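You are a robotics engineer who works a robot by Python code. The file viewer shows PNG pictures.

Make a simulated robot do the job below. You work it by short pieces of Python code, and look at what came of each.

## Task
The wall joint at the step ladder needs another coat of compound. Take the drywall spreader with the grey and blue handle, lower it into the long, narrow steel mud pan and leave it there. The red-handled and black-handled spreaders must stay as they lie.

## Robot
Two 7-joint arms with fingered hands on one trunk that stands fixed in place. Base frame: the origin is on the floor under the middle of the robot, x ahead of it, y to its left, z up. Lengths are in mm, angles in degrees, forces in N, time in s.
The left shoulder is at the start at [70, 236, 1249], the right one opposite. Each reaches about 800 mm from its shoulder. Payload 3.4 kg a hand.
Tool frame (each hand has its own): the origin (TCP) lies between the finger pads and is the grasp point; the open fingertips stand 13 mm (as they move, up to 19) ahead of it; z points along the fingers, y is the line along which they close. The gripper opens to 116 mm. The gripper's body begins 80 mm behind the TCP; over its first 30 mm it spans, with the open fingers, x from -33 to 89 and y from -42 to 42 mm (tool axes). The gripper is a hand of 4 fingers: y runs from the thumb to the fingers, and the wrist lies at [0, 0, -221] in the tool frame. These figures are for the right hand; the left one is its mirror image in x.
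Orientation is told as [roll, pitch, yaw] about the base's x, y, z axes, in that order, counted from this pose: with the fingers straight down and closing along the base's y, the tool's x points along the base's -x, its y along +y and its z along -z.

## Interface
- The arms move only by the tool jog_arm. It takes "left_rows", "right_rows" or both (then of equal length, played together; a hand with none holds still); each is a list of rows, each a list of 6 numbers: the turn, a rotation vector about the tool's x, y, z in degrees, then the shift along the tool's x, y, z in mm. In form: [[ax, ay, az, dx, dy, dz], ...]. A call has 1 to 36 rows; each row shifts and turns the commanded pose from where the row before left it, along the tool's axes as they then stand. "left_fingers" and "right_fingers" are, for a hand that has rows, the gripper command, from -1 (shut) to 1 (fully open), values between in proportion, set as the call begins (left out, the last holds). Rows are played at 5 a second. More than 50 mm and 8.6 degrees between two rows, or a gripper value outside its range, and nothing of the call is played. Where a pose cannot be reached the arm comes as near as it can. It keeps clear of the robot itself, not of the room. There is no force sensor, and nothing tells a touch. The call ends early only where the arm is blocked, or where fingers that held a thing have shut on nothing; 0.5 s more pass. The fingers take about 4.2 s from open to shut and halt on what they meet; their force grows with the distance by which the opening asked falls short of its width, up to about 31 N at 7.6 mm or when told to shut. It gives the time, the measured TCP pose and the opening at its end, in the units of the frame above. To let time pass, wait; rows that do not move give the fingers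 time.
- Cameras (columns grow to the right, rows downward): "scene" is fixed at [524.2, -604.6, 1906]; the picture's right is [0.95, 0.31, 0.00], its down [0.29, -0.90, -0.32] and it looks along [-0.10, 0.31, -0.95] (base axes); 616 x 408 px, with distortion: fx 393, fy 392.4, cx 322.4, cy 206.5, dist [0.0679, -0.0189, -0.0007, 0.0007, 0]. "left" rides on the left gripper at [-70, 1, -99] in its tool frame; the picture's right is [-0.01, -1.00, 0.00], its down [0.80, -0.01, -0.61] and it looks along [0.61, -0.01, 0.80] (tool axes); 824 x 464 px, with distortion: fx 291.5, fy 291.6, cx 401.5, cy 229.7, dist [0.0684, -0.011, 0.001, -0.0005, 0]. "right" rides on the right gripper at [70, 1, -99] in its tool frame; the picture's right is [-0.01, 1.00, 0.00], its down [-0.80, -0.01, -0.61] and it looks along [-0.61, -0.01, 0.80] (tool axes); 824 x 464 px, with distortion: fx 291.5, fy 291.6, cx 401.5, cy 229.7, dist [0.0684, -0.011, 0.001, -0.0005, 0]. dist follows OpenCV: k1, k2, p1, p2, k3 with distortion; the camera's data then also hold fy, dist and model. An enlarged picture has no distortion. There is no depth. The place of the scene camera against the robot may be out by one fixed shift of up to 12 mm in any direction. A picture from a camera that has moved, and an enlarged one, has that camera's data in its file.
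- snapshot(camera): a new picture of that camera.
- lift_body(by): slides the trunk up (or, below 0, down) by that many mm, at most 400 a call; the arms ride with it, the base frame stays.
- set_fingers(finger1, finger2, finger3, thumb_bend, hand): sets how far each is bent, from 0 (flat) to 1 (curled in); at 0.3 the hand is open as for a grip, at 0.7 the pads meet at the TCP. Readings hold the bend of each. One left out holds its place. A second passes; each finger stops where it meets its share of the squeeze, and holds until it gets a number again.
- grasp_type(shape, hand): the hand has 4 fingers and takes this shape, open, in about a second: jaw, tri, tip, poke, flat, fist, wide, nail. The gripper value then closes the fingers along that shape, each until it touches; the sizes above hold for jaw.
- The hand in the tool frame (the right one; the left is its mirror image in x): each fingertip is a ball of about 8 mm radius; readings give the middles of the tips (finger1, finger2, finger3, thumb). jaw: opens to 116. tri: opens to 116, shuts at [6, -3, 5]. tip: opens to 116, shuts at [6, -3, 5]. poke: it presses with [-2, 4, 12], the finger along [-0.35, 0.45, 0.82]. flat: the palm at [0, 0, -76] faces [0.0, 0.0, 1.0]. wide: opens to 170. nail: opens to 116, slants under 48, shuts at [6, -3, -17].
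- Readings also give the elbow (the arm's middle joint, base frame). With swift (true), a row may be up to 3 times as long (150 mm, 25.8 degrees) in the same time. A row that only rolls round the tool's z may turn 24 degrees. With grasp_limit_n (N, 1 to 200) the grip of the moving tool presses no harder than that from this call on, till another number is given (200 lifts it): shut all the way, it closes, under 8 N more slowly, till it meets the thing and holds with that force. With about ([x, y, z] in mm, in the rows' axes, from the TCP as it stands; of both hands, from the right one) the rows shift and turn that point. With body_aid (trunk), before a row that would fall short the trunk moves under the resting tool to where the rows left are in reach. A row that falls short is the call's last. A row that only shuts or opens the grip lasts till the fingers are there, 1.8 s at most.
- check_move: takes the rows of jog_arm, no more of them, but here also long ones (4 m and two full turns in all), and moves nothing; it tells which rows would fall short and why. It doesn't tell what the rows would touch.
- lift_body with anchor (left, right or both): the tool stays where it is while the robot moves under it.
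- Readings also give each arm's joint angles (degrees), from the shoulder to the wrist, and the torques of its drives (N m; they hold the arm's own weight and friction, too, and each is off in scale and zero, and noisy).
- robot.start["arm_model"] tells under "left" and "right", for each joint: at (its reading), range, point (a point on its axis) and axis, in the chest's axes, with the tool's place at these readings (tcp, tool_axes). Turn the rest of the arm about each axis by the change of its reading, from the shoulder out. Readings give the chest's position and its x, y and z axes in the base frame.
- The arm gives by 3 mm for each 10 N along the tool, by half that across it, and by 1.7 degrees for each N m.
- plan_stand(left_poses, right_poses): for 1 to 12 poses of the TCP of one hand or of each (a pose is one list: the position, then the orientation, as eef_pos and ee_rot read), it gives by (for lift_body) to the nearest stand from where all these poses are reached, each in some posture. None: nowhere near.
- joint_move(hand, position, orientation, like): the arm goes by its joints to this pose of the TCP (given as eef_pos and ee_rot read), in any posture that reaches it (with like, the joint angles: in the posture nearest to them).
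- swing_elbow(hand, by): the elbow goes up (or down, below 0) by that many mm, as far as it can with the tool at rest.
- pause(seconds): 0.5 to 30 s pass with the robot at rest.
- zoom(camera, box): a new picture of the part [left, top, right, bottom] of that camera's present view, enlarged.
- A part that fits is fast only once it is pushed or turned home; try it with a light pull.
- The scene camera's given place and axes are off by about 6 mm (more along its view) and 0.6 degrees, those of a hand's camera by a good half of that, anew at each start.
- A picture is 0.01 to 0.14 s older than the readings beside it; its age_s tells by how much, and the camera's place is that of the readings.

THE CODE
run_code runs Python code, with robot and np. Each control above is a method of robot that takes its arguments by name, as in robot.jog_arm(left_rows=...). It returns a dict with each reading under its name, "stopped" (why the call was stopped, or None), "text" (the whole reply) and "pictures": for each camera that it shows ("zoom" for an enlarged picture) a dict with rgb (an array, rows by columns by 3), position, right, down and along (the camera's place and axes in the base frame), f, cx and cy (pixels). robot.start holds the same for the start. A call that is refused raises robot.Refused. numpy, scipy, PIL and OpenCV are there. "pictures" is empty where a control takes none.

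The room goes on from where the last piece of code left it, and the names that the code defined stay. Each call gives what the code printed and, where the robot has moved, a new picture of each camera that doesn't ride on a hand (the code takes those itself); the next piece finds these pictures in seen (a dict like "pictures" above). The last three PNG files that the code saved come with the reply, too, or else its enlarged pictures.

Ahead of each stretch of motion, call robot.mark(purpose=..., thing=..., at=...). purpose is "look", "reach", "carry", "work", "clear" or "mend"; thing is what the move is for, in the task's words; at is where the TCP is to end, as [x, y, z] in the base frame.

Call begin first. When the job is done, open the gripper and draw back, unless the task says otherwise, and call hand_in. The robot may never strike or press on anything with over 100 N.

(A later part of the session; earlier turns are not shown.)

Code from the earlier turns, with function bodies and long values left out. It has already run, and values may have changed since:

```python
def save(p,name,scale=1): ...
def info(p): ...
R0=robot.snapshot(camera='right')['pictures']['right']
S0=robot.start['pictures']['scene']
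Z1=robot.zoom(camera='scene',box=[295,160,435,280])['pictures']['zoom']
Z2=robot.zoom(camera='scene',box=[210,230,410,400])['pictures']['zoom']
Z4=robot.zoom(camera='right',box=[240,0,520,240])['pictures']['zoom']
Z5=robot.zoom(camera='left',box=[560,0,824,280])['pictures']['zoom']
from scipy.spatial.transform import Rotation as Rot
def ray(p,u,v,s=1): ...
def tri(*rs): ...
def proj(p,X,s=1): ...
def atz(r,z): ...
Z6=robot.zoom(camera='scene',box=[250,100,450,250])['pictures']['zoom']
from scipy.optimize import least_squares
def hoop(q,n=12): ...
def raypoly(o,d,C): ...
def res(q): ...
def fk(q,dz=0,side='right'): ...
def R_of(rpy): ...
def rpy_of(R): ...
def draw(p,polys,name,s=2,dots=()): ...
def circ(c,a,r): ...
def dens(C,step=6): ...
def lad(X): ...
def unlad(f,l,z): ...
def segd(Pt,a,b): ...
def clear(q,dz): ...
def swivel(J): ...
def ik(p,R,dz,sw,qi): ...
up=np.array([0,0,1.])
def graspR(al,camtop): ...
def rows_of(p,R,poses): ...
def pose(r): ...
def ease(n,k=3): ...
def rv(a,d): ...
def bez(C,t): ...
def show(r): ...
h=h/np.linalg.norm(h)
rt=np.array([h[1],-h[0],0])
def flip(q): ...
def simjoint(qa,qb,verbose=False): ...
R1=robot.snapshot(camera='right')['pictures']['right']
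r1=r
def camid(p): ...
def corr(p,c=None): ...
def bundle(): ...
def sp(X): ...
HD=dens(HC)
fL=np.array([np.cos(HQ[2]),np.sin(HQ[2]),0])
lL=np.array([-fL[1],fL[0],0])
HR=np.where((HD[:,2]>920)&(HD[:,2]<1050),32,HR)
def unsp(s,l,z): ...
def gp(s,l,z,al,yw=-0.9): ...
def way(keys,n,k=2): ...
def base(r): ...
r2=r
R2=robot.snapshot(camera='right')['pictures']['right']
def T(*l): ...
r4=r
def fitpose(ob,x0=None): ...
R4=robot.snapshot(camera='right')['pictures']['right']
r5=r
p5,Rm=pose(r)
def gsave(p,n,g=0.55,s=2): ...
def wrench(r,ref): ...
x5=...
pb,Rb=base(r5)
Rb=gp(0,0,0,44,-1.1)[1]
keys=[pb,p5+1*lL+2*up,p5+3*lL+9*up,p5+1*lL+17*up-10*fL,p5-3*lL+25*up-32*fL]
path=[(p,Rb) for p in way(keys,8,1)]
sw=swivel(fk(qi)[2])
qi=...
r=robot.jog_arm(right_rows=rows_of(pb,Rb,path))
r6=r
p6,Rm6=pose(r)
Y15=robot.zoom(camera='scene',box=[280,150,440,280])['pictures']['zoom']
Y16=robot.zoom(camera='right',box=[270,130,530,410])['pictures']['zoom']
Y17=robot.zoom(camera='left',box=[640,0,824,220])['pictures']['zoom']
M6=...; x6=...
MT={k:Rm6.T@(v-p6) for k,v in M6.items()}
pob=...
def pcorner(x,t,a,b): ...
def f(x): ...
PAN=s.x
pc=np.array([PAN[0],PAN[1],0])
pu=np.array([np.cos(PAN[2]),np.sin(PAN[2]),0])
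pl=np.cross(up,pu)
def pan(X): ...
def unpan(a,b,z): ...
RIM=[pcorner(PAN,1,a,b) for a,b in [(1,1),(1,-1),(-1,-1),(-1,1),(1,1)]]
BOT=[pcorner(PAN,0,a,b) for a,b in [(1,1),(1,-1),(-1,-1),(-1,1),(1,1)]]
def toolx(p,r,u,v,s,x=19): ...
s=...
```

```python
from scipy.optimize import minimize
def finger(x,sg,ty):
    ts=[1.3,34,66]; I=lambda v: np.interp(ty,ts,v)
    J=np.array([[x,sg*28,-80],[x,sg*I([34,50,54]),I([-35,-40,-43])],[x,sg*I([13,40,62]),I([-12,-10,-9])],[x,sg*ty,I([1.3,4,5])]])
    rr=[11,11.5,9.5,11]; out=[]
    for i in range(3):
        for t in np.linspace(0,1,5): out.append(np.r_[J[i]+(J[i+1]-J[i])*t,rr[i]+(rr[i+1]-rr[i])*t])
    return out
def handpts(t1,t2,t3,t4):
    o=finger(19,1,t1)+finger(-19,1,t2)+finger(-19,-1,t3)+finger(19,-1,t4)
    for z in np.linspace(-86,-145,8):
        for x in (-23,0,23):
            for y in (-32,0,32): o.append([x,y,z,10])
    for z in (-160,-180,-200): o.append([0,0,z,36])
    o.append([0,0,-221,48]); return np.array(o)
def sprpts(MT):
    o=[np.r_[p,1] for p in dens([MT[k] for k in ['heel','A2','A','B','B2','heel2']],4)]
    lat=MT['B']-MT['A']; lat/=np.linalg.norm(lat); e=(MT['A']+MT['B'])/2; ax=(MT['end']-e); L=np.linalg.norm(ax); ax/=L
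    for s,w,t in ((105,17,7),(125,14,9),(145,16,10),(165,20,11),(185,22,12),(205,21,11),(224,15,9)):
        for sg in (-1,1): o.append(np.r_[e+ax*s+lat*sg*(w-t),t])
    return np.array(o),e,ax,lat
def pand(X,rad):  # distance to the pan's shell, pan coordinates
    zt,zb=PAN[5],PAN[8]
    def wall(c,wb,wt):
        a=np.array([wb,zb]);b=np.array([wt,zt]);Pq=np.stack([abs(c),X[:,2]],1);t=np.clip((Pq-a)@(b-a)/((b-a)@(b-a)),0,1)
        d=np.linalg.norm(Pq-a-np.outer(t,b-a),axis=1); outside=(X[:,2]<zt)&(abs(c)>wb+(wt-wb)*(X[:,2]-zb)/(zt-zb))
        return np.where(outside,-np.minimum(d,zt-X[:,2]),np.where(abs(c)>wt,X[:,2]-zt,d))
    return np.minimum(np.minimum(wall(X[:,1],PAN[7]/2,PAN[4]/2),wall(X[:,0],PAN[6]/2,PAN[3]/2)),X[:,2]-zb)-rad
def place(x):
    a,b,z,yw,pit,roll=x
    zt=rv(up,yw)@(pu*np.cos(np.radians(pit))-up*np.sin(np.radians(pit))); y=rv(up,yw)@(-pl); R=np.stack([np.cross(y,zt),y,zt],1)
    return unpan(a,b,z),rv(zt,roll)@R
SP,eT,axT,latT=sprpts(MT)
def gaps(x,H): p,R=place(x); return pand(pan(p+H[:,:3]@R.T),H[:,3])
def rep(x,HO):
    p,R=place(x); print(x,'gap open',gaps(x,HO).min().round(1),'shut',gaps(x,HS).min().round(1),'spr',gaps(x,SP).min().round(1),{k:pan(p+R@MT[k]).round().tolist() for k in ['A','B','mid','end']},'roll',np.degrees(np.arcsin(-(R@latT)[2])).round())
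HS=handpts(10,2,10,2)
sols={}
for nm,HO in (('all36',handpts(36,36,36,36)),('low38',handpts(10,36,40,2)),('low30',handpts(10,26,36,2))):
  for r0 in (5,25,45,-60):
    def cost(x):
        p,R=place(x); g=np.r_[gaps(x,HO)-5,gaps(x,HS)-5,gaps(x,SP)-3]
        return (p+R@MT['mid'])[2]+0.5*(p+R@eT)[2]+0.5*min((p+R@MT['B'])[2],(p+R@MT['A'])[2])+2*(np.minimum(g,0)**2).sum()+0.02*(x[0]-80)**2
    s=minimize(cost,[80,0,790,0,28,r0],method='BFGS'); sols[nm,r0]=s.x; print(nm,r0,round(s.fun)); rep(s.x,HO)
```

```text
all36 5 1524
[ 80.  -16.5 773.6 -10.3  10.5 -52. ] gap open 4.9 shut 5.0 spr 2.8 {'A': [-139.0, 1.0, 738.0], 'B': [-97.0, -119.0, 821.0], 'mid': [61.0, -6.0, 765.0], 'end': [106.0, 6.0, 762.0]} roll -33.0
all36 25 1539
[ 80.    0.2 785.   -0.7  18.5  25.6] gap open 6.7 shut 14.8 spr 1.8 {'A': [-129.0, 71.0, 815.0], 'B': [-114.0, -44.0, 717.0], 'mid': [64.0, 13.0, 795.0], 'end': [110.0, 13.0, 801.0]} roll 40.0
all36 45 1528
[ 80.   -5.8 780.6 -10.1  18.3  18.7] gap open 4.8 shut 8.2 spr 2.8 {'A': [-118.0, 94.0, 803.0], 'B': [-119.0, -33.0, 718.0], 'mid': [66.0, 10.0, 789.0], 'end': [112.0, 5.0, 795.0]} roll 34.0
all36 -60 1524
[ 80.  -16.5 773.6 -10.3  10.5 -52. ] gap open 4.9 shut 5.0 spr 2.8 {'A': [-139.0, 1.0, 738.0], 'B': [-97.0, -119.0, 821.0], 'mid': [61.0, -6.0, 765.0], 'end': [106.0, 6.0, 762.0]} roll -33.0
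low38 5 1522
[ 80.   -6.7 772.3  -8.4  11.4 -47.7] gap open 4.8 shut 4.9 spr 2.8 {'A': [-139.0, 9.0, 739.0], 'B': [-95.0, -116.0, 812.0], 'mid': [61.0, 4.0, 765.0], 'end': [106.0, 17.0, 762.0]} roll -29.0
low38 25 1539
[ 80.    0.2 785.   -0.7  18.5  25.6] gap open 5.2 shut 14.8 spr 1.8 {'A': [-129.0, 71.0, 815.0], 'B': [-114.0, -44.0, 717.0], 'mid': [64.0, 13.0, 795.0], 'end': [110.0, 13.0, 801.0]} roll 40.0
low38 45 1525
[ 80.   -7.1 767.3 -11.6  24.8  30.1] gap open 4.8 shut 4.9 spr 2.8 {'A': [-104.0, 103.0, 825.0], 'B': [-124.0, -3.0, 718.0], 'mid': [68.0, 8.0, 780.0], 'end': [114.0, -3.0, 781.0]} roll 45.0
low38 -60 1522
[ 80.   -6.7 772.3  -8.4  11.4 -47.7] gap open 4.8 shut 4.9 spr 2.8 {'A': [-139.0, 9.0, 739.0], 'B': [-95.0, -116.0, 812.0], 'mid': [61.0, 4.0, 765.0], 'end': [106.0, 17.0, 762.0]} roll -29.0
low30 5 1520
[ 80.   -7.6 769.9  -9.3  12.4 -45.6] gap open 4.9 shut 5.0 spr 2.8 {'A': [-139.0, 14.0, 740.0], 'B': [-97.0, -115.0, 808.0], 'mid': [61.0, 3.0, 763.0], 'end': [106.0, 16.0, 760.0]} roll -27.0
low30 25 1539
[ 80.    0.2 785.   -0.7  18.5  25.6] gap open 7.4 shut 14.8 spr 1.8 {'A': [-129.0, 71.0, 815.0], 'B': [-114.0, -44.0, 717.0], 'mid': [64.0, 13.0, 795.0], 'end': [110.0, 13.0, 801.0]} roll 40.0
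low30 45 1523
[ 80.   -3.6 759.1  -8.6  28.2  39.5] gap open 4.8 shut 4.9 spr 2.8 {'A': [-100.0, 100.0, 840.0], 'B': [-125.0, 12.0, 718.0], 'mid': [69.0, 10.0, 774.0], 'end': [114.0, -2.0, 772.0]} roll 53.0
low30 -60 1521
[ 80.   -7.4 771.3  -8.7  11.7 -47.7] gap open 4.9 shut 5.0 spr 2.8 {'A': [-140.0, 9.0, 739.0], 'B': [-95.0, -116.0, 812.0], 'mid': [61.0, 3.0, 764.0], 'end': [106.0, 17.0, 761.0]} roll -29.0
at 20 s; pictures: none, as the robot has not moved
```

```python
from scipy.spatial.transform import Slerp
def slerp(Ra,Rb,t): return Rot.from_rotvec(Rot.from_matrix(Rb@Ra.T).as_rotvec()*t).as_matrix()@Ra
def plane(p,a,b,s): o,d1=ray(corr(p),*a,s); d2=ray(corr(p),*b,s)[1]; n=np.cross(d1,d2); n/=np.linalg.norm(n); return n,n@o
n1,c1=plane(S0,(1535,112),(1165,475),2.5); n2,c2=plane(R2,(1085,3),(962,245),2)
for z in (300,700,950,1200): print('sheet edge',np.linalg.solve([n1,n2,up],[c1,c2,z]))
X1=np.array([80,-5.8,780.6,-10.1,18.3,18.7]); X2=np.array([80,-7.1,767.3,-11.6,24.8,30.1])
pb,Rb=base(r6); pF,RF=place(X1)
TOP=unpan(20,-6,1190); print(lad(TOP))
def sm(t): t=np.clip(t,0,1); return t*t*(3-2*t)
carry=[(bez([pb,pb-35*fL-45*lL+12*up,unlad(70,50,1192),TOP],t),slerp(Rb,RF,sm((t-.15)/.85))) for t in ease(16,2)]
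for dz in (-250,-300,-340,-380):
    low=[(place(X)[0]-up*dz,place(X)[1]) for X in (X1,X2)]
    print(dz,robot.check_move(right_rows=rows_of(pb,Rb,carry+low))['text'].split('\n')[0])
qi=np.array(r6['right_joint angles']); print(swivel(fk(qi)[2]))
for p,R in carry:
    qi,e=ik(p,R,0,95,qi); S=p+SP[:,:3]@R.T; ds=(np.linalg.norm(S[:,None]-HD[None],axis=2)-HR[None]-SP[:,3:]).min()
    Ls=lad(S); over=Ls[:,0]>60
    print(lad(p),qi,round(e,1),clear(qi,0),int(ds),int((S[over,2]-SP[over,3]).min()) if over.any() else None)
for dz in (-250,-300,-340):
  for X in (X1,X2):
    for sw in (90,70):
        q,e=ik(*place(X),dz,sw,qi); print(dz,sw,q,round(e,1),clear(q,dz),fk(q,dz)[2][3])
```

```text
sheet edge [ 760.2 -134.2  300. ]
sheet edge [ 763.7 -134.2  700. ]
sheet edge [ 765.9 -134.2  950. ]
sheet edge [ 768.  -134.2 1200. ]
[ -38.   -6. 1190.]
-250 every row is in reach
-300 every row is in reach
-340 every row is in reach
-380 every row is in reach
104.5630736494545
[ 184.7  176.  1169.4] [ -50.9  107.1   57.8   96.8  -48.2   61.  -136.4] 0.0 {'up': 226, 'fore': 66, 'wrist': 46, 'hand': 13, 'cam': 35} 38 1156
[ 179.1  169.  1171.1] [ -49.6  106.9   56.4   95.6  -47.3   62.  -137.9] 0.0 {'up': 227, 'fore': 74, 'wrist': 49, 'hand': 18, 'cam': 37} 45 1158
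[ 169.4  157.7 1173.6] [ -47.4  106.5   54.2   93.6  -46.    63.6 -140.3] 0.0 {'up': 229, 'fore': 87, 'wrist': 56, 'hand': 26, 'cam': 39} 57 1160
[ 158.5  145.6 1176. ] [ -44.6  105.7   51.    91.7  -44.4   64.9 -142.5] 0.0 {'up': 233, 'fore': 103, 'wrist': 67, 'hand': 34, 'cam': 33} 66 1163
[ 146.2  132.6 1178.4] [ -39.7  104.3   45.5   90.5  -42.4   64.9 -144.1] 0.0 {'up': 237, 'fore': 119, 'wrist': 84, 'hand': 43, 'cam': 31} 67 1166
[ 132.7  119.1 1180.6] [ -32.2  102.5   37.2   89.7  -39.9   64.1 -145.4] 0.0 {'up': 243, 'fore': 137, 'wrist': 105, 'hand': 51, 'cam': 36} 70 1169
[ 117.9  105.1 1182.6] [ -21.   100.7   24.9   89.2  -37.    62.6 -146.4] 0.0 {'up': 250, 'fore': 156, 'wrist': 130, 'hand': 60, 'cam': 48} 75 1173
[ 102.    90.7 1184.5] [  -5.    99.2    7.7   88.9  -33.7   60.9 -147.1] 0.0 {'up': 256, 'fore': 174, 'wrist': 157, 'hand': 70, 'cam': 65} 82 1176
[  85.    76.2 1186.2] [  14.8   98.7  -13.3   88.5  -30.3   59.1 -147.8] 0.0 {'up': 261, 'fore': 191, 'wrist': 182, 'hand': 82, 'cam': 86} 91 1178
[  66.9   61.7 1187.6] [  34.    99.1  -33.7   88.   -26.9   57.6 -148.5] 0.0 {'up': 265, 'fore': 208, 'wrist': 201, 'hand': 96, 'cam': 110} 102 1179
[  47.8   47.3 1188.7] [  48.7  100.1  -49.5   87.   -23.5   56.5 -149.2] 0.0 {'up': 268, 'fore': 224, 'wrist': 220, 'hand': 111, 'cam': 135} 116 1186
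[  27.7   33.2 1189.6] [  58.6  101.3  -60.3   85.4  -20.5   56.2 -150. ] 0.0 {'up': 270, 'fore': 239, 'wrist': 239, 'hand': 128, 'cam': 161} 132 None
[   6.7   19.5 1190.1] [  64.7  102.3  -67.2   83.   -17.9   57.  -150.9] 0.0 {'up': 271, 'fore': 254, 'wrist': 256, 'hand': 145, 'cam': 186} 150 None
[ -15.2    6.4 1190.2] [  68.1  102.6  -71.1   79.3  -15.9   59.2 -152.1] 0.0 {'up': 271, 'fore': 265, 'wrist': 270, 'hand': 164, 'cam': 211} 168 None
[ -30.3   -2.  1190.1] [  68.9  102.4  -72.2   76.   -15.1   61.6 -153. ] 0.0 {'up': 271, 'fore': 272, 'wrist': 282, 'hand': 177, 'cam': 226} 180 None
[ -38.   -6. 1190.] [  68.9  102.1  -72.2   74.   -14.8   63.2 -153.6] 0.0 {'up': 270, 'fore': 276, 'wrist': 289, 'hand': 179, 'cam': 234} 186 None
-250 90 [ -17.5   76.     7.5   71.2  -22.1   53.2 -165.3] 0.0 {'up': 140, 'fore': 93, 'wrist': 148, 'hand': 141, 'cam': 142} [  77.6 -503.3  931.3]
-250 70 [ -10.1   64.1   16.4   71.2  -45.    59.3 -154.3] 0.0 {'up': 132, 'fore': 77, 'wrist': 149, 'hand': 141, 'cam': 142} [  76.7 -486.6  884.2]
-250 90 [ 122.7   91.5 -147.    74.7   -6.6   45.8 -159.5] 5.6 {'up': 140, 'fore': 97, 'wrist': 140, 'hand': 136, 'cam': 132} [  89.3 -510.8  983.6]
-250 70 [ 123.8   92.5 -147.    75.5   -8.7   45.3 -158.1] 11.2 {'up': 142, 'fore': 97, 'wrist': 139, 'hand': 134, 'cam': 133} [  85.9 -510.9  981.5]
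-300 90 [ 137.4   98.7 -147.    76.1  -18.6   52.  -161.3] 1.0 {'up': 144, 'fore': 94, 'wrist': 150, 'hand': 140, 'cam': 143} [  69.5 -509.7  914. ]
-300 70 [ 139.5  100.5 -147.    77.3  -22.3   51.7 -158.9] 6.2 {'up': 147, 'fore': 93, 'wrist': 146, 'hand': 138, 'cam': 144} [  65.4 -508.8  907.7]
-300 90 [ 139.9   99.2 -147.    78.1  -30.5   50.3 -140.4] 0.3 {'up': 144, 'fore': 91, 'wrist': 138, 'hand': 138, 'cam': 131} [  69.5 -509.5  912.3]
-300 70 [ 141.7  100.8 -147.    79.1  -33.8   50.3 -138.3] 5.6 {'up': 147, 'fore': 89, 'wrist': 135, 'hand': 135, 'cam': 133} [  66.  -508.6  906.3]
-340 90 [ 125.6   98.6 -129.7   78.2  -22.9   53.4 -154.2] 0.0 {'up': 141, 'fore': 89, 'wrist': 149, 'hand': 141, 'cam': 142} [  64.6 -510.7  883.4]
-340 70 [ 154.3  106.1 -147.    78.7  -39.7   57.5 -145. ] 1.7 {'up': 128, 'fore': 78, 'wrist': 145, 'hand': 139, 'cam': 143} [  64.6 -504.1  844. ]
-340 90 [ 121.3   97.9 -124.8   80.   -31.7   51.9 -135.1] 0.0 {'up': 141, 'fore': 87, 'wrist': 138, 'hand': 138, 'cam': 131} [  65.8 -511.2  888.1]
-340 70 [ 155.1  105.5 -147.    80.4  -48.6   57.5 -126.4] 1.5 {'up': 127, 'fore': 76, 'wrist': 137, 'hand': 137, 'cam': 132} [  66.7 -504.7  846.5]
at 20 s; pictures: scene
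```

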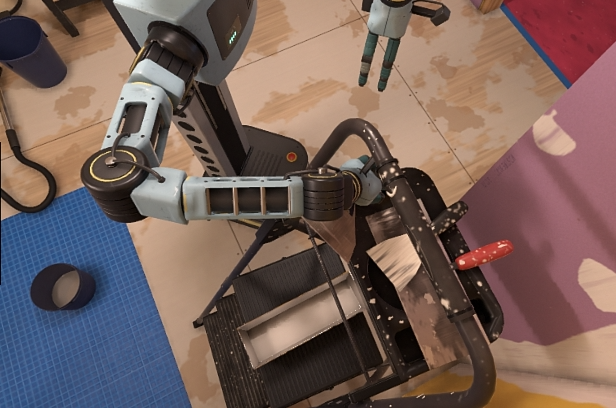

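```python
robot.mark(purpose='carry',thing='drywall spreader with the grey and blue handle',at=pF.tolist())
r=robot.jog_arm(right_rows=rows_of(pb,Rb,carry)); r7=r; show(r)
p7,Rm7=pose(r); print(lad(p7),wrench(r,r6)[0],lad(p7+Rm7@MT['end']))
Y18=robot.zoom(camera='scene',box=[190,210,420,408])['pictures']['zoom']
R7=robot.snapshot(camera='right')['pictures']['right']
draw(corr(Y18),[[p7+Rm7@MT[k] for k in ['heel','A2','A','B','B2','heel2']]],'g1.png'); gsave(R7,'g2.png',.8)
for dz in (0,-100,-200,-330): print(clear(np.array(r['right_joint angles']),dz))
```

```text
stopped None
time_s 24.2
right_eef_pos [478.6, -560.1, 1190.8]
right_ee_rot [-43.9, 64.2, 168.0]
right_grip_width 3.0
right_bend [0.69, 0.77, 0.7, 0.72]
right_fingertips [[19.4, 9.9, 3.4], [-19.5, -2.1, -6.2], [-19.0, -10.2, 1.8], [18.5, 1.2, 1.9]]
right_joint angles [-22.9, 72.8, 47.6, 72.9, -48.6, 73.4, -137.0]
right_joint torques [2.66, 17.22, 4.88, 3.27, 0.88, -0.28, 0.02]
right_elbow [63.8, -502.8, 1185.6]
chest position [2.6, -2.8, 1248.7]
[ -38.6   -9.6 1190.8] [-22.5 -13.9   0.5] [  -7.9    4.  1205.3]
{'up': 238, 'fore': 243, 'wrist': 296, 'hand': 176, 'cam': 232}
{'up': 198, 'fore': 198, 'wrist': 247, 'hand': 142, 'cam': 201}
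{'up': 162, 'fore': 155, 'wrist': 212, 'hand': 131, 'cam': 161}
{'up': 134, 'fore': 118, 'wrist': 178, 'hand': 135, 'cam': 138}
at 24 s; pictures: scene, g1.png, g2.png
```

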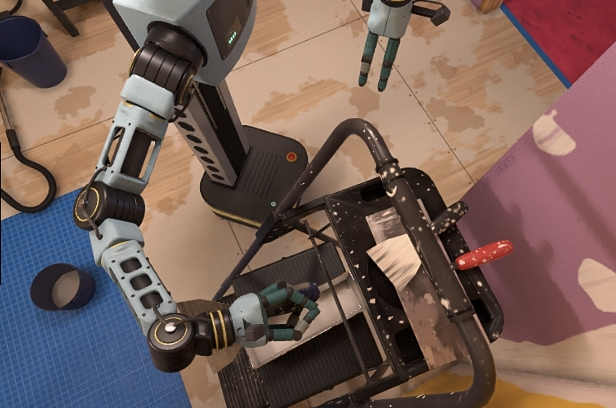

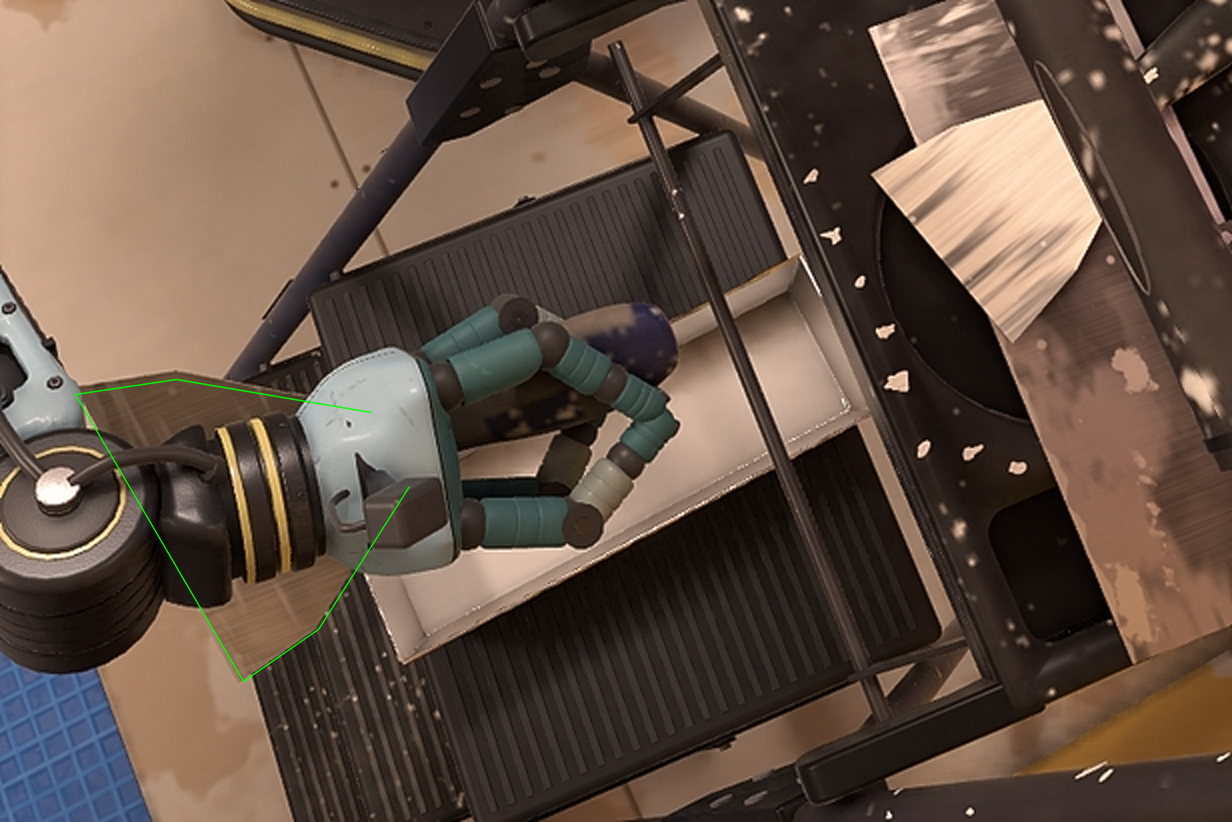

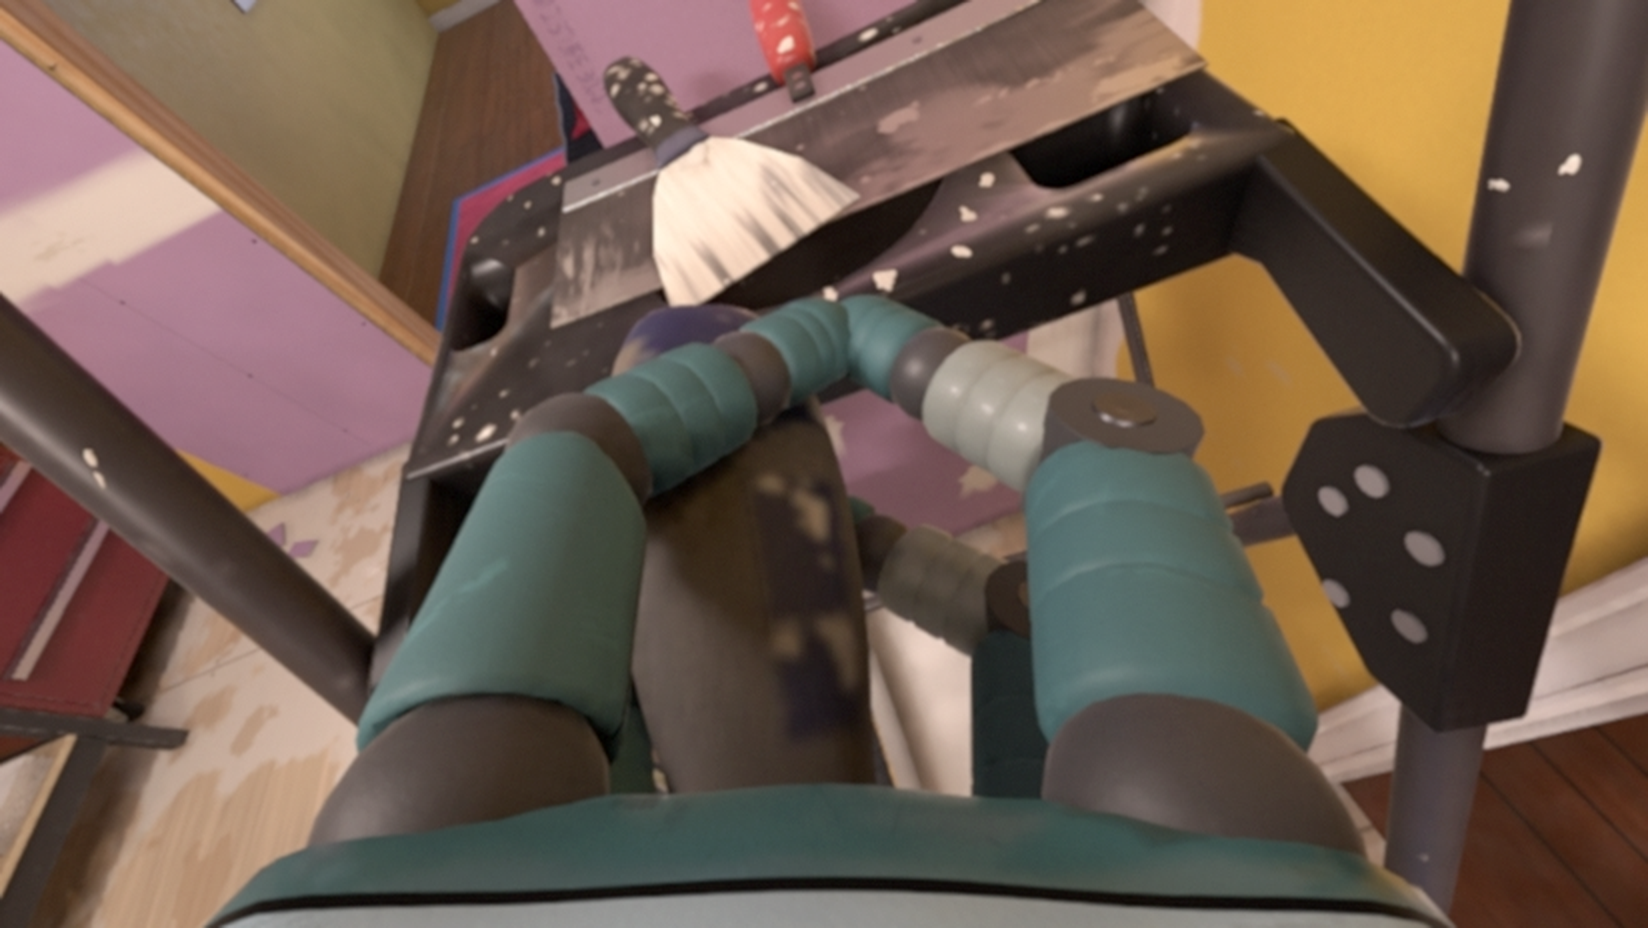

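```python
robot.mark(purpose='carry',thing='drywall spreader with the grey and blue handle',at=pF.tolist())
r=robot.lift_body(by=-330); r8=r; show(r)
p8,Rm8=pose(r); print(pan(p8),wrench(r,r7)[0],{k:pan(p8+Rm8@MT[k]) for k in ['A','B','end']},r['left_eef_pos'])
Y19=robot.zoom(camera='scene',box=[200,250,390,400])['pictures']['zoom']
R8=robot.snapshot(camera='right')['pictures']['right']
L8=robot.zoom(camera='left',box=[560,0,824,300])['pictures']['zoom']
OUT=['heel','A2','A','B','B2','heel2']
draw(corr(Y19),[[p8+Rm8@MT[k] for k in OUT],RIM],'g1.png'); draw(corr(R8),[dens(RIM[:2]+[(RIM[1]+RIM[2])/2]),dens([RIM[0],(RIM[0]+RIM[3])/2]),dens(BOT[:2]+[(BOT[1]+BOT[2])/2])],'g2.png'); draw(corr(L8),[[p8+Rm8@MT[k] for k in OUT],RIM],'g3.png')
```

```text
stopped None
time_s 28.9
right_eef_pos [478.5, -558.0, 861.8]
right_ee_rot [-43.8, 64.2, 168.0]
right_grip_width 3.0
right_bend [0.69, 0.77, 0.7, 0.72]
right_fingertips [[19.4, 9.9, 3.4], [-19.5, -2.1, -6.2], [-19.0, -10.2, 1.8], [18.5, 1.2, 1.9]]
right_joint angles [-24.4, 73.4, 48.3, 72.8, -47.7, 73.1, -137.3]
right_joint torques [3.16, 17.79, 4.6, 2.98, 1.08, -0.34, -0.05]
right_elbow [64.8, -501.9, 856.8]
chest position [2.9, -2.6, 919.4]
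[ 20.4  -8.  861.8] [-2.2  0.2 -0.3] {'A': array([-177.7,   91.1,  883.7]), 'B': array([-178.3,  -35.6,  799.4]), 'end': array([ 52.2,   2.8, 876.3])} [468.1, -80.4, 956.5]
at 29 s; pictures: scene, g1.png, g2.png, g3.png
```

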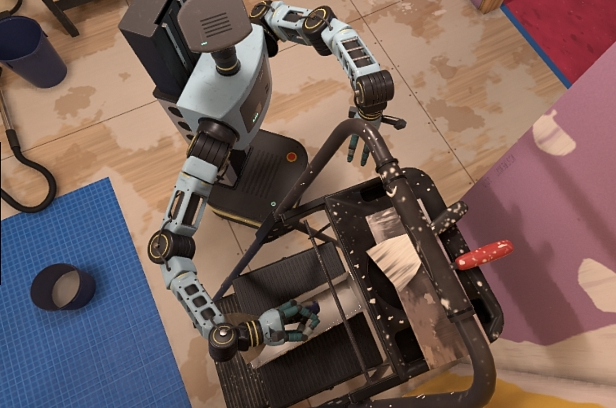

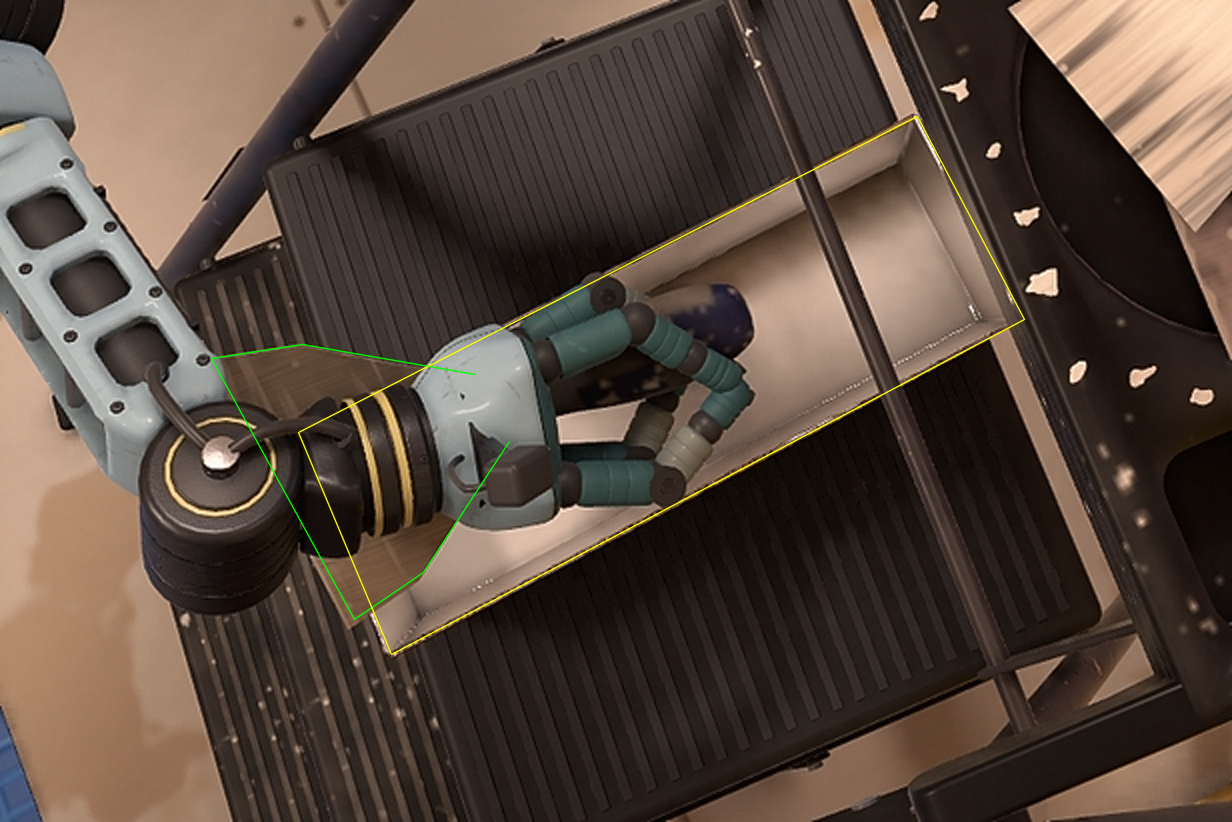

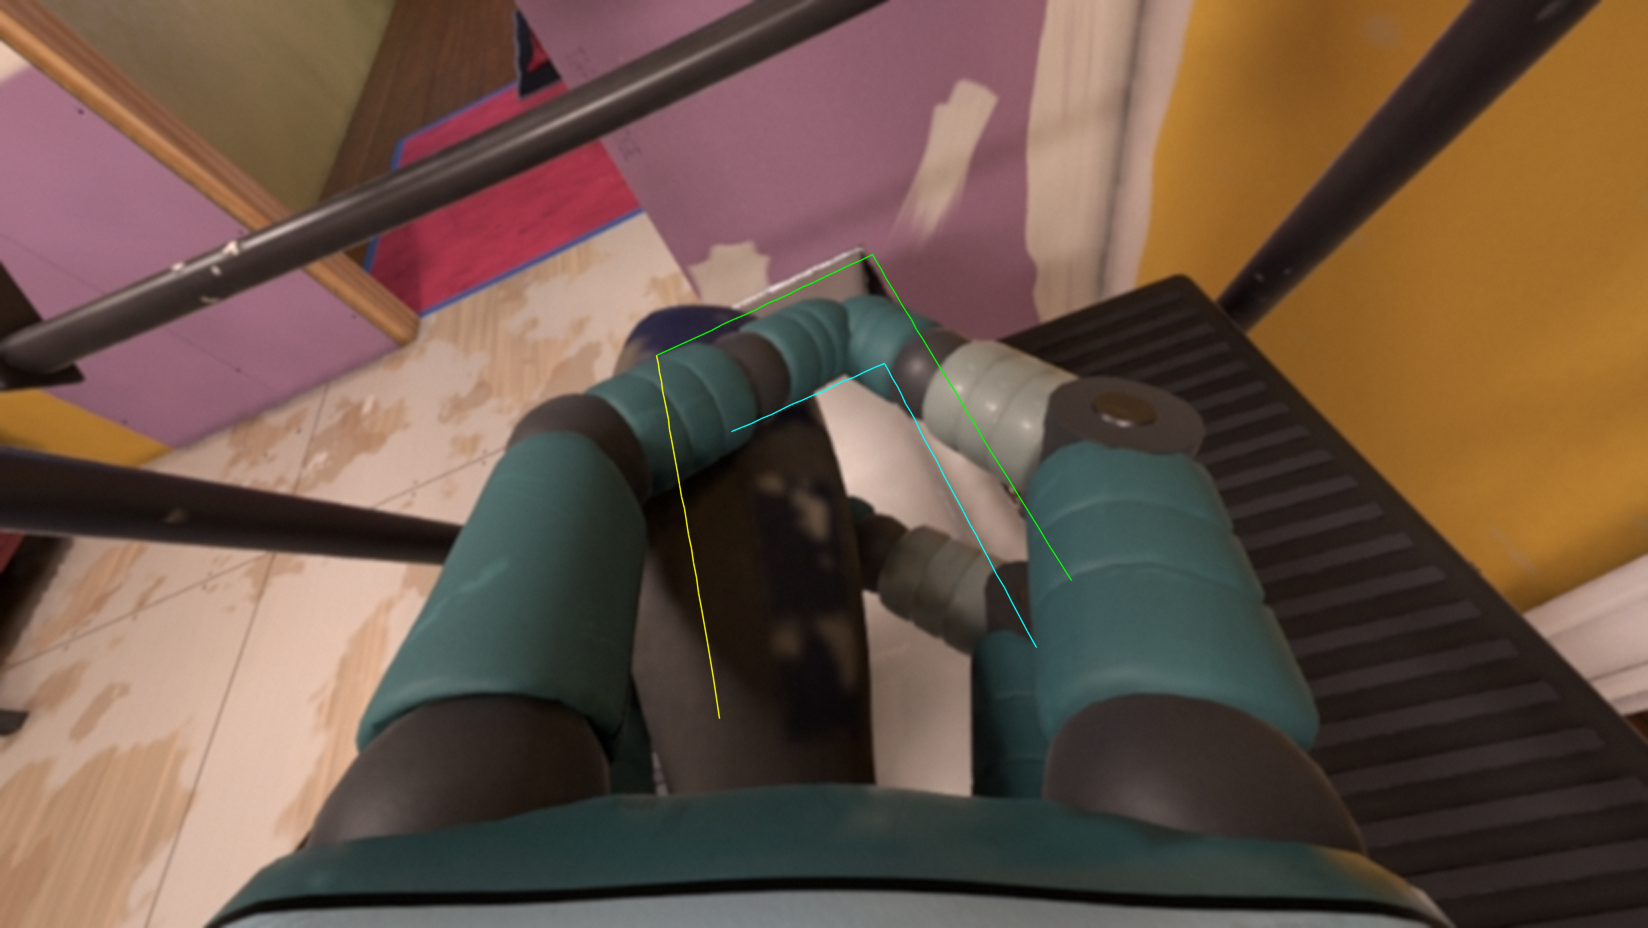

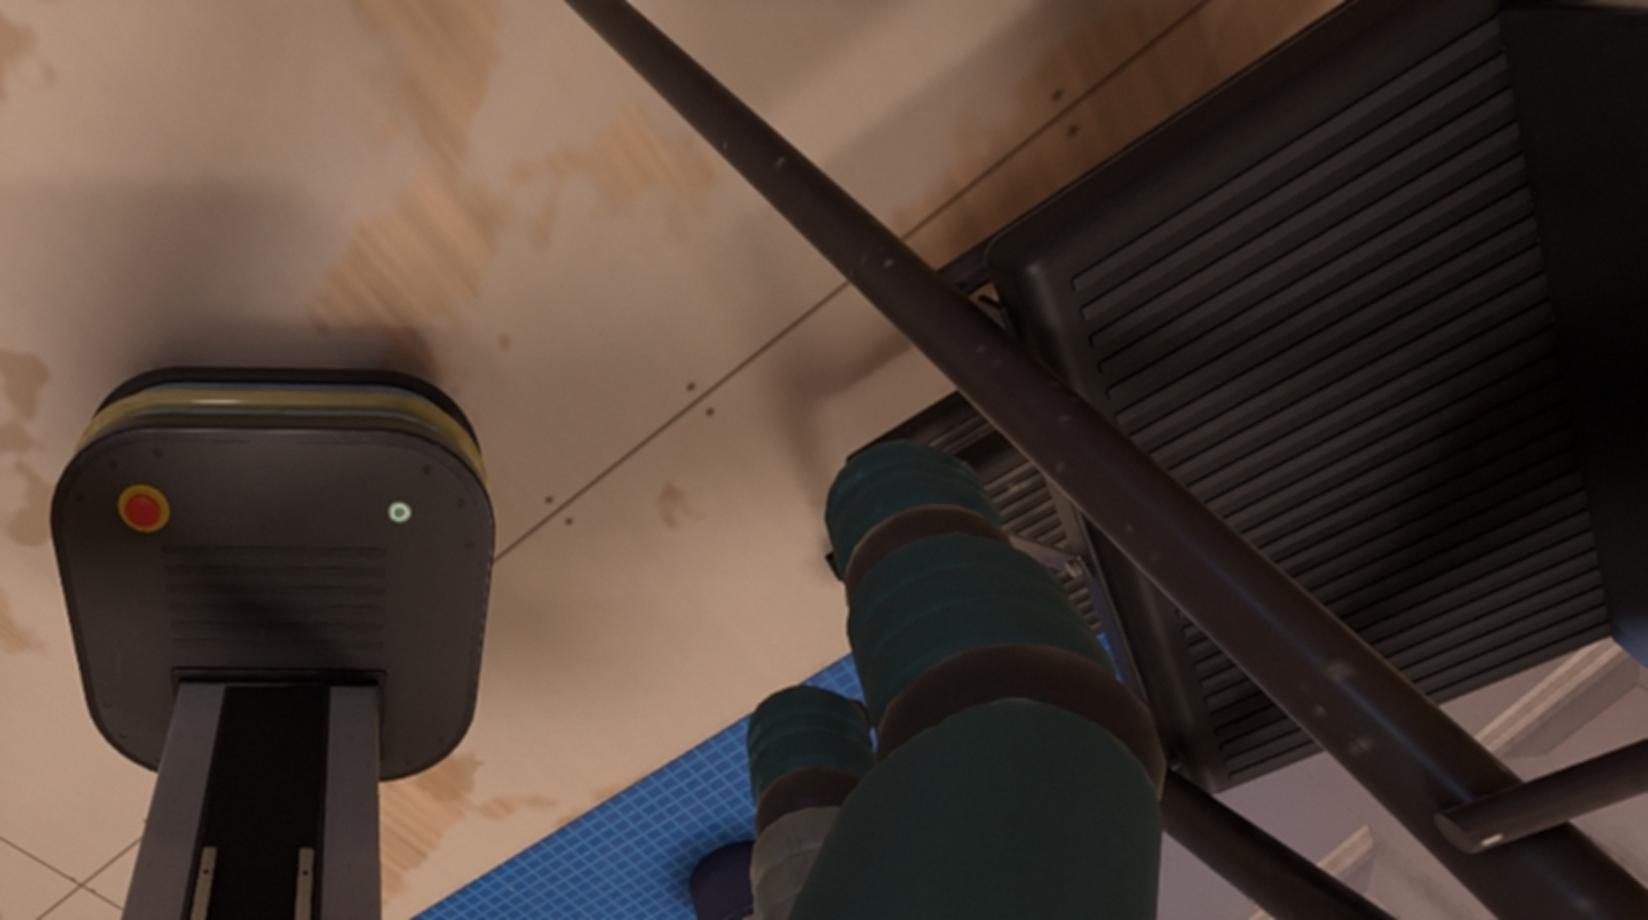

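```python
Y20=robot.zoom(camera='right',box=[340,100,540,400])['pictures']['zoom']; gsave(Y20,'g1.png',.8)
X,e=tri(ray(corr(R8),861,246,2),ray(corr(Z4),897,652,2)); print(pan(X),e)
print('rod',[pan(tri(ray(corr(R8),232,248,2),ray(corr(Y19),756,62,2))[0])])
print('step corner',pan(tri(ray(corr(R8),1183,277,2),ray(corr(Y19),1097,620,2))[0]))
pob2=pob+[(1,1,-1,R8,861,246)]*3+[(1,-1,-1,Y19,391,655),(1,1,1,Y19,917,115)]
def f2(x):
    e=[]
    for t,a,b,p,u,v in pob2:
        o,d=ray(corr(p),u,v,2); e+=list(np.cross(pcorner(x,t,a,b)-o,d)*(0.4 if p is Z4 else 1))
    return e
s=least_squares(f2,PAN); print(s.x,np.degrees(s.x[2]),np.linalg.norm(s.fun.reshape(-1,3),axis=1), pan(np.r_[s.x[:2],0]))
PAN2=s.x
draw(corr(Y20),[dens([pcorner(PAN2,1,a,b) for a,b in [(-.2,1),(1,1),(1,-1),(0,-1)]]),dens([pcorner(PAN2,0,a,b) for a,b in [(-.2,1),(1,1),(1,-1),(0,-1)]])],'g2.png')
print('B seen',pan(atz(ray(corr(Y19),354,627,2),799)),'fingertip',[proj(corr(Y19),p8+Rm8@np.array(t),2) for t in r8['right_fingertips']])
```

```text
[170.2 -52.9 782.4] [0.0, 0.0]
rod [array([ 99.7,  96.7, 907.1])]
step corner [ 146.2 -203.3  694.9]
[ 458.1 -566.5    0.8  344.9  111.6  780.2  324.2   93.1  710.5] 45.082802503282494 [1.5 1.1 1.5 0.8 0.2 0.3 0.7 0.3 0.4 1.3 0.5 1.8 2.  0.9 1.3 1.3 1.3 1.3
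 0.4] [-0.   0.4  0. ]
B seen [-179.6  -38.7  799. ] fingertip [array([[730.5, 386.3]]), array([[676.6, 351.3]]), array([[689.6, 329.9]]), array([[723.3, 367.8]])]
at 29 s; pictures: g1.png, g2.png
```

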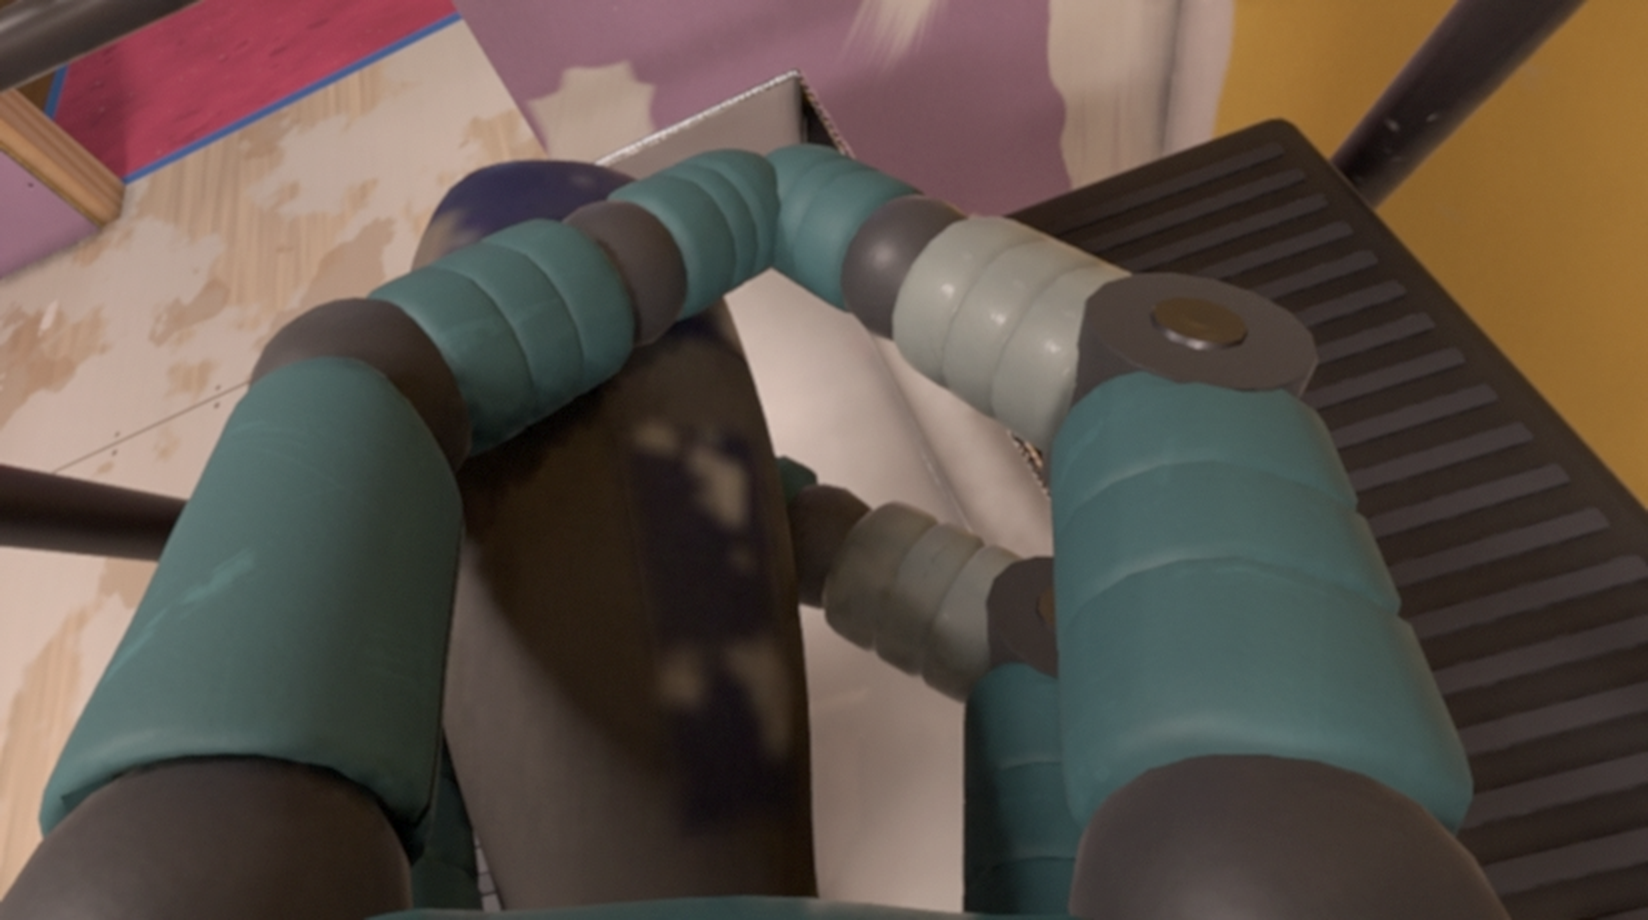

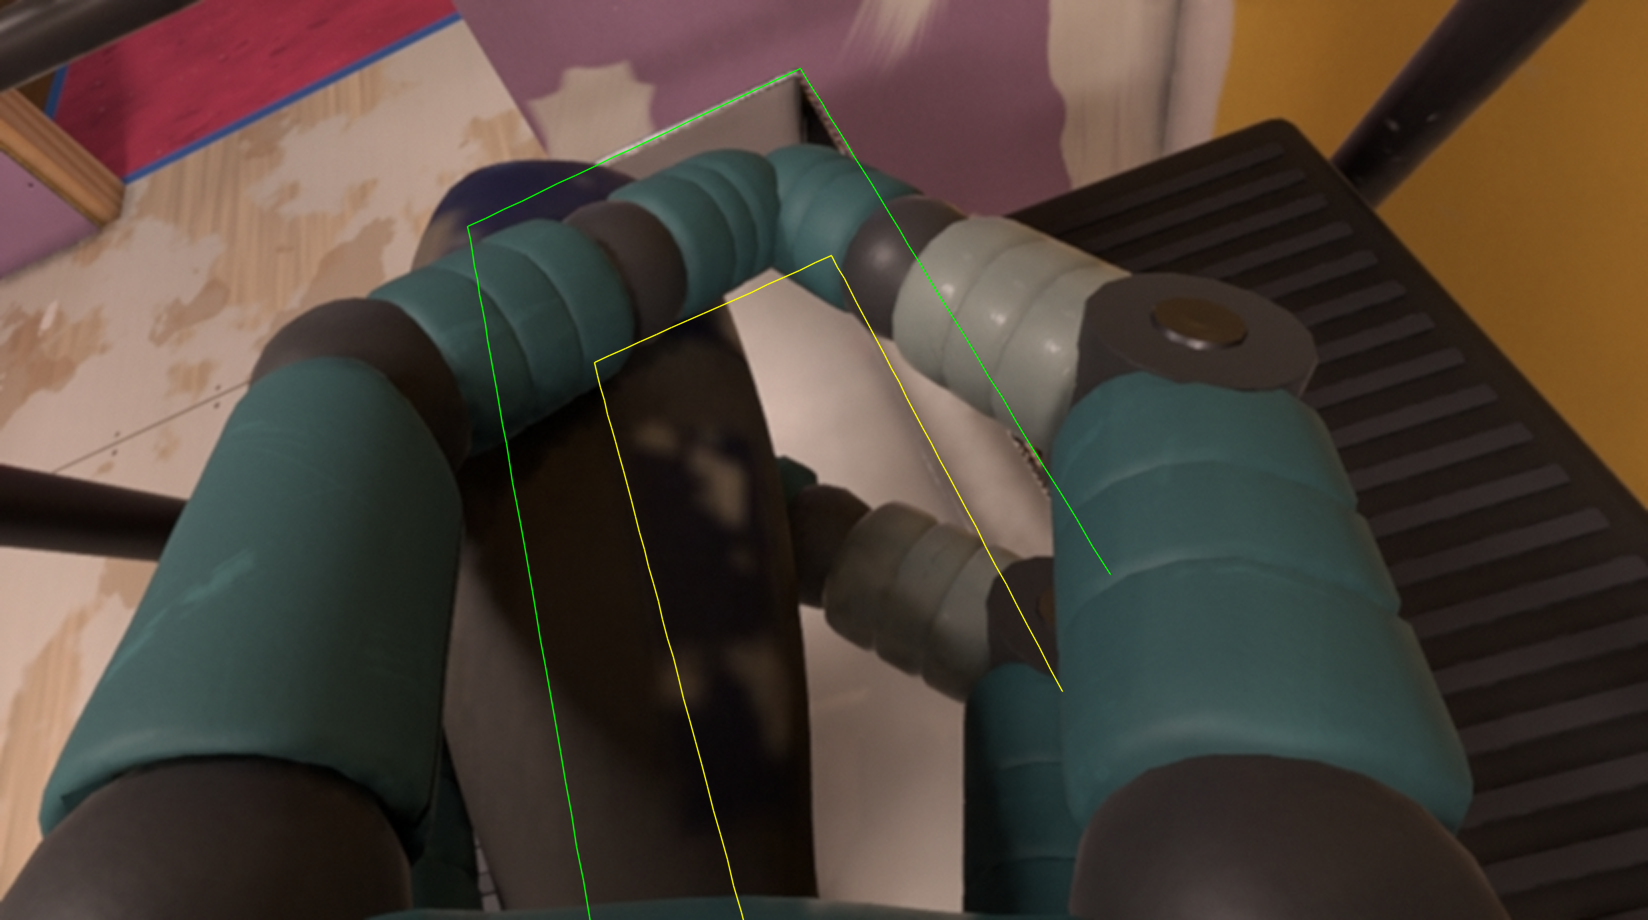

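```python
PAN=PAN2.copy(); PAN[:2]+=2*pl[:2]; PAN[4]=110; PAN[7]=88; PAN[8]=710
pc=np.array([PAN[0],PAN[1],0]); pu=np.array([np.cos(PAN[2]),np.sin(PAN[2]),0]); pl=np.cross(up,pu)
RIM=[pcorner(PAN2,1,a,b) for a,b in [(1,1),(1,-1),(-1,-1),(-1,1),(1,1)]]
HO=handpts(30,36,40,30)
for wb in (0,0.3,0.6,1.0):
  best=None
  for r0 in (22,32,45):
    def cost(x):
        p,R=place(x); g=np.r_[gaps(x,HO)-4,gaps(x,HS)-4,gaps(x,SP)-3]; B=pan(p+R@MT['B'])
        return (p+R@MT['mid'])[2]+0.5*(p+R@eT)[2]+0.5*B[2]+wb*B[1]+2*(np.minimum(g,0)**2).sum()+0.02*(x[0]-75)**2
    s=minimize(cost,[75,-5,785,-10,22,r0],method='BFGS')
    if best is None or s.fun<best.fun: best=s
  sols[wb]=best.x; rep(best.x,HO)
print(pan(p8))
```

```text
[ 75.   -3.9 785.8  -6.1  17.   24.1] gap open 3.9 shut 7.8 spr 2.9 {'A': [-127.0, 86.0, 809.0], 'B': [-120.0, -33.0, 714.0], 'mid': [60.0, 11.0, 795.0], 'end': [106.0, 7.0, 802.0]} roll 39.0
[ 75.   -3.8 785.8  -6.   17.   24.1] gap open 3.8 shut 7.9 spr 2.8 {'A': [-128.0, 85.0, 809.0], 'B': [-120.0, -33.0, 714.0], 'mid': [60.0, 11.0, 795.0], 'end': [106.0, 7.0, 802.0]} roll 39.0
[ 75.   -1.7 791.2  -4.4  14.9  22.3] gap open 3.9 shut 9.3 spr 2.7 {'A': [-131.0, 80.0, 804.0], 'B': [-116.0, -41.0, 714.0], 'mid': [59.0, 13.0, 799.0], 'end': [105.0, 11.0, 808.0]} roll 37.0
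[ 74.9  -1.9 790.7  -4.6  14.9  22.1] gap open 3.8 shut 8.9 spr 2.7 {'A': [-131.0, 81.0, 804.0], 'B': [-117.0, -41.0, 714.0], 'mid': [59.0, 13.0, 798.0], 'end': [105.0, 10.0, 808.0]} roll 36.0
[ 20.4 -10.5 861.8]
at 29 s; pictures: none, as the robot has not moved
```

```python
X1=np.array([75,-4,786.5,-6,17,24.3]); pF,RF=place(X1)
pb,Rb=base(r8); print(pb-p8); pb=(pb+p8)/2
path=[(bez([pb,unpan(52,-8,838),unpan(75,-4,822),pF],t),slerp(Rb,RF,sm(t/.7))) for t in ease(12,3)]
ROD=dens([unpan(99.7,95,906),unpan(68.3,-180,906)]); ok=True
for p,R in path:
    H=np.r_[HS,SP]; W=p+H[:,:3]@R.T; g=pand(pan(W),H[:,3]).min(); gr=(np.linalg.norm(W[:,None]-ROD[None],axis=2)-H[:,3:]).min()-7
    print(pan(p),round(g,1),round(gr)); ok&=g>2 and gr>10
rows=rows_of(pb,Rb,path); c=robot.check_move(right_rows=rows)['text']; print(c)
if ok and c.startswith('every'):
    robot.mark(purpose='carry',thing='drywall spreader with the grey and blue handle',at=pF.tolist())
    r=robot.jog_arm(right_rows=rows); r9=r; show(r)
    p9,Rm9=pose(r); print(pan(p9),wrench(r,r8)[0],{k:pan(p9+Rm9@MT[k]) for k in ['A','B','end']},base(r)[0]-p9)
    Y21=robot.zoom(camera='scene',box=[200,250,390,400])['pictures']['zoom']
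    R9=robot.snapshot(camera='right')['pictures']['right']
    draw(corr(Y21),[[p9+Rm9@MT[k] for k in OUT],RIM],'g1.png'); draw(corr(R9),[dens([pcorner(PAN,1,a,b) for a,b in [(.1,1),(1,1),(1,-1),(.1,-1)]]),dens([pcorner(PAN,0,a,b) for a,b in [(0,1),(1,1),(1,-1),(0,-1)]])],'g2.png')
```

```text
[ 0.8 -1.1 -0.2]
[ 22.9 -10.9 859.7] 16.1 38
[ 28.  -10.4 855.9] 12.1 36
[ 35.4  -9.5 850.4] 10.4 35
[ 44.4  -8.4 843.2] 17.2 36
[ 52.5  -7.4 835.9] 16.2 39
[ 59.5  -6.4 828.5] 15.2 44
[ 65.4  -5.5 820.7] 14.3 47
[ 70.   -4.8 812.2] 13.5 50
[ 73.1  -4.3 802.8] 12.6 56
[ 74.5  -4.1 795. ] 9.9 62
[ 74.9  -4.  789.4] 5.5 67
[ 75.   -4.  786.5] 3.3 69
every row is in reach
right fingertips at the last pose, as now bent (base frame): [[529.0, -524.0, 798.0], [498.0, -515.0, 772.0], [500.0, -503.0, 773.0], [523.0, -518.0, 802.0]]
stopped None
time_s 31.7
right_eef_pos [510.4, -515.5, 787.5]
right_ee_rot [-53.8, 60.4, 161.9]
right_grip_width 2.9
right_bend [0.69, 0.77, 0.7, 0.72]
right_fingertips [[19.4, 9.9, 3.4], [-19.5, -2.1, -6.2], [-19.0, -10.2, 1.8], [18.5, 1.2, 1.9]]
right_joint angles [-17.3, 75.0, 23.9, 72.4, -35.1, 64.2, -145.6]
right_joint torques [3.99, 17.86, 5.03, 1.99, 1.07, -0.09, -0.03]
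right_elbow [75.0, -504.3, 851.7]
chest position [2.9, -2.4, 919.4]
[ 73.   -3.1 787.5] [ 3.   2.2 -1.6] {'A': array([-130. ,   85. ,  811.1]), 'B': array([-121.9,  -32.7,  714.9]), 'end': array([103.8,   7.6, 804.2])} [ 2.1  0.1 -1.2]
at 32 s; pictures: scene, g1.png, g2.png
```

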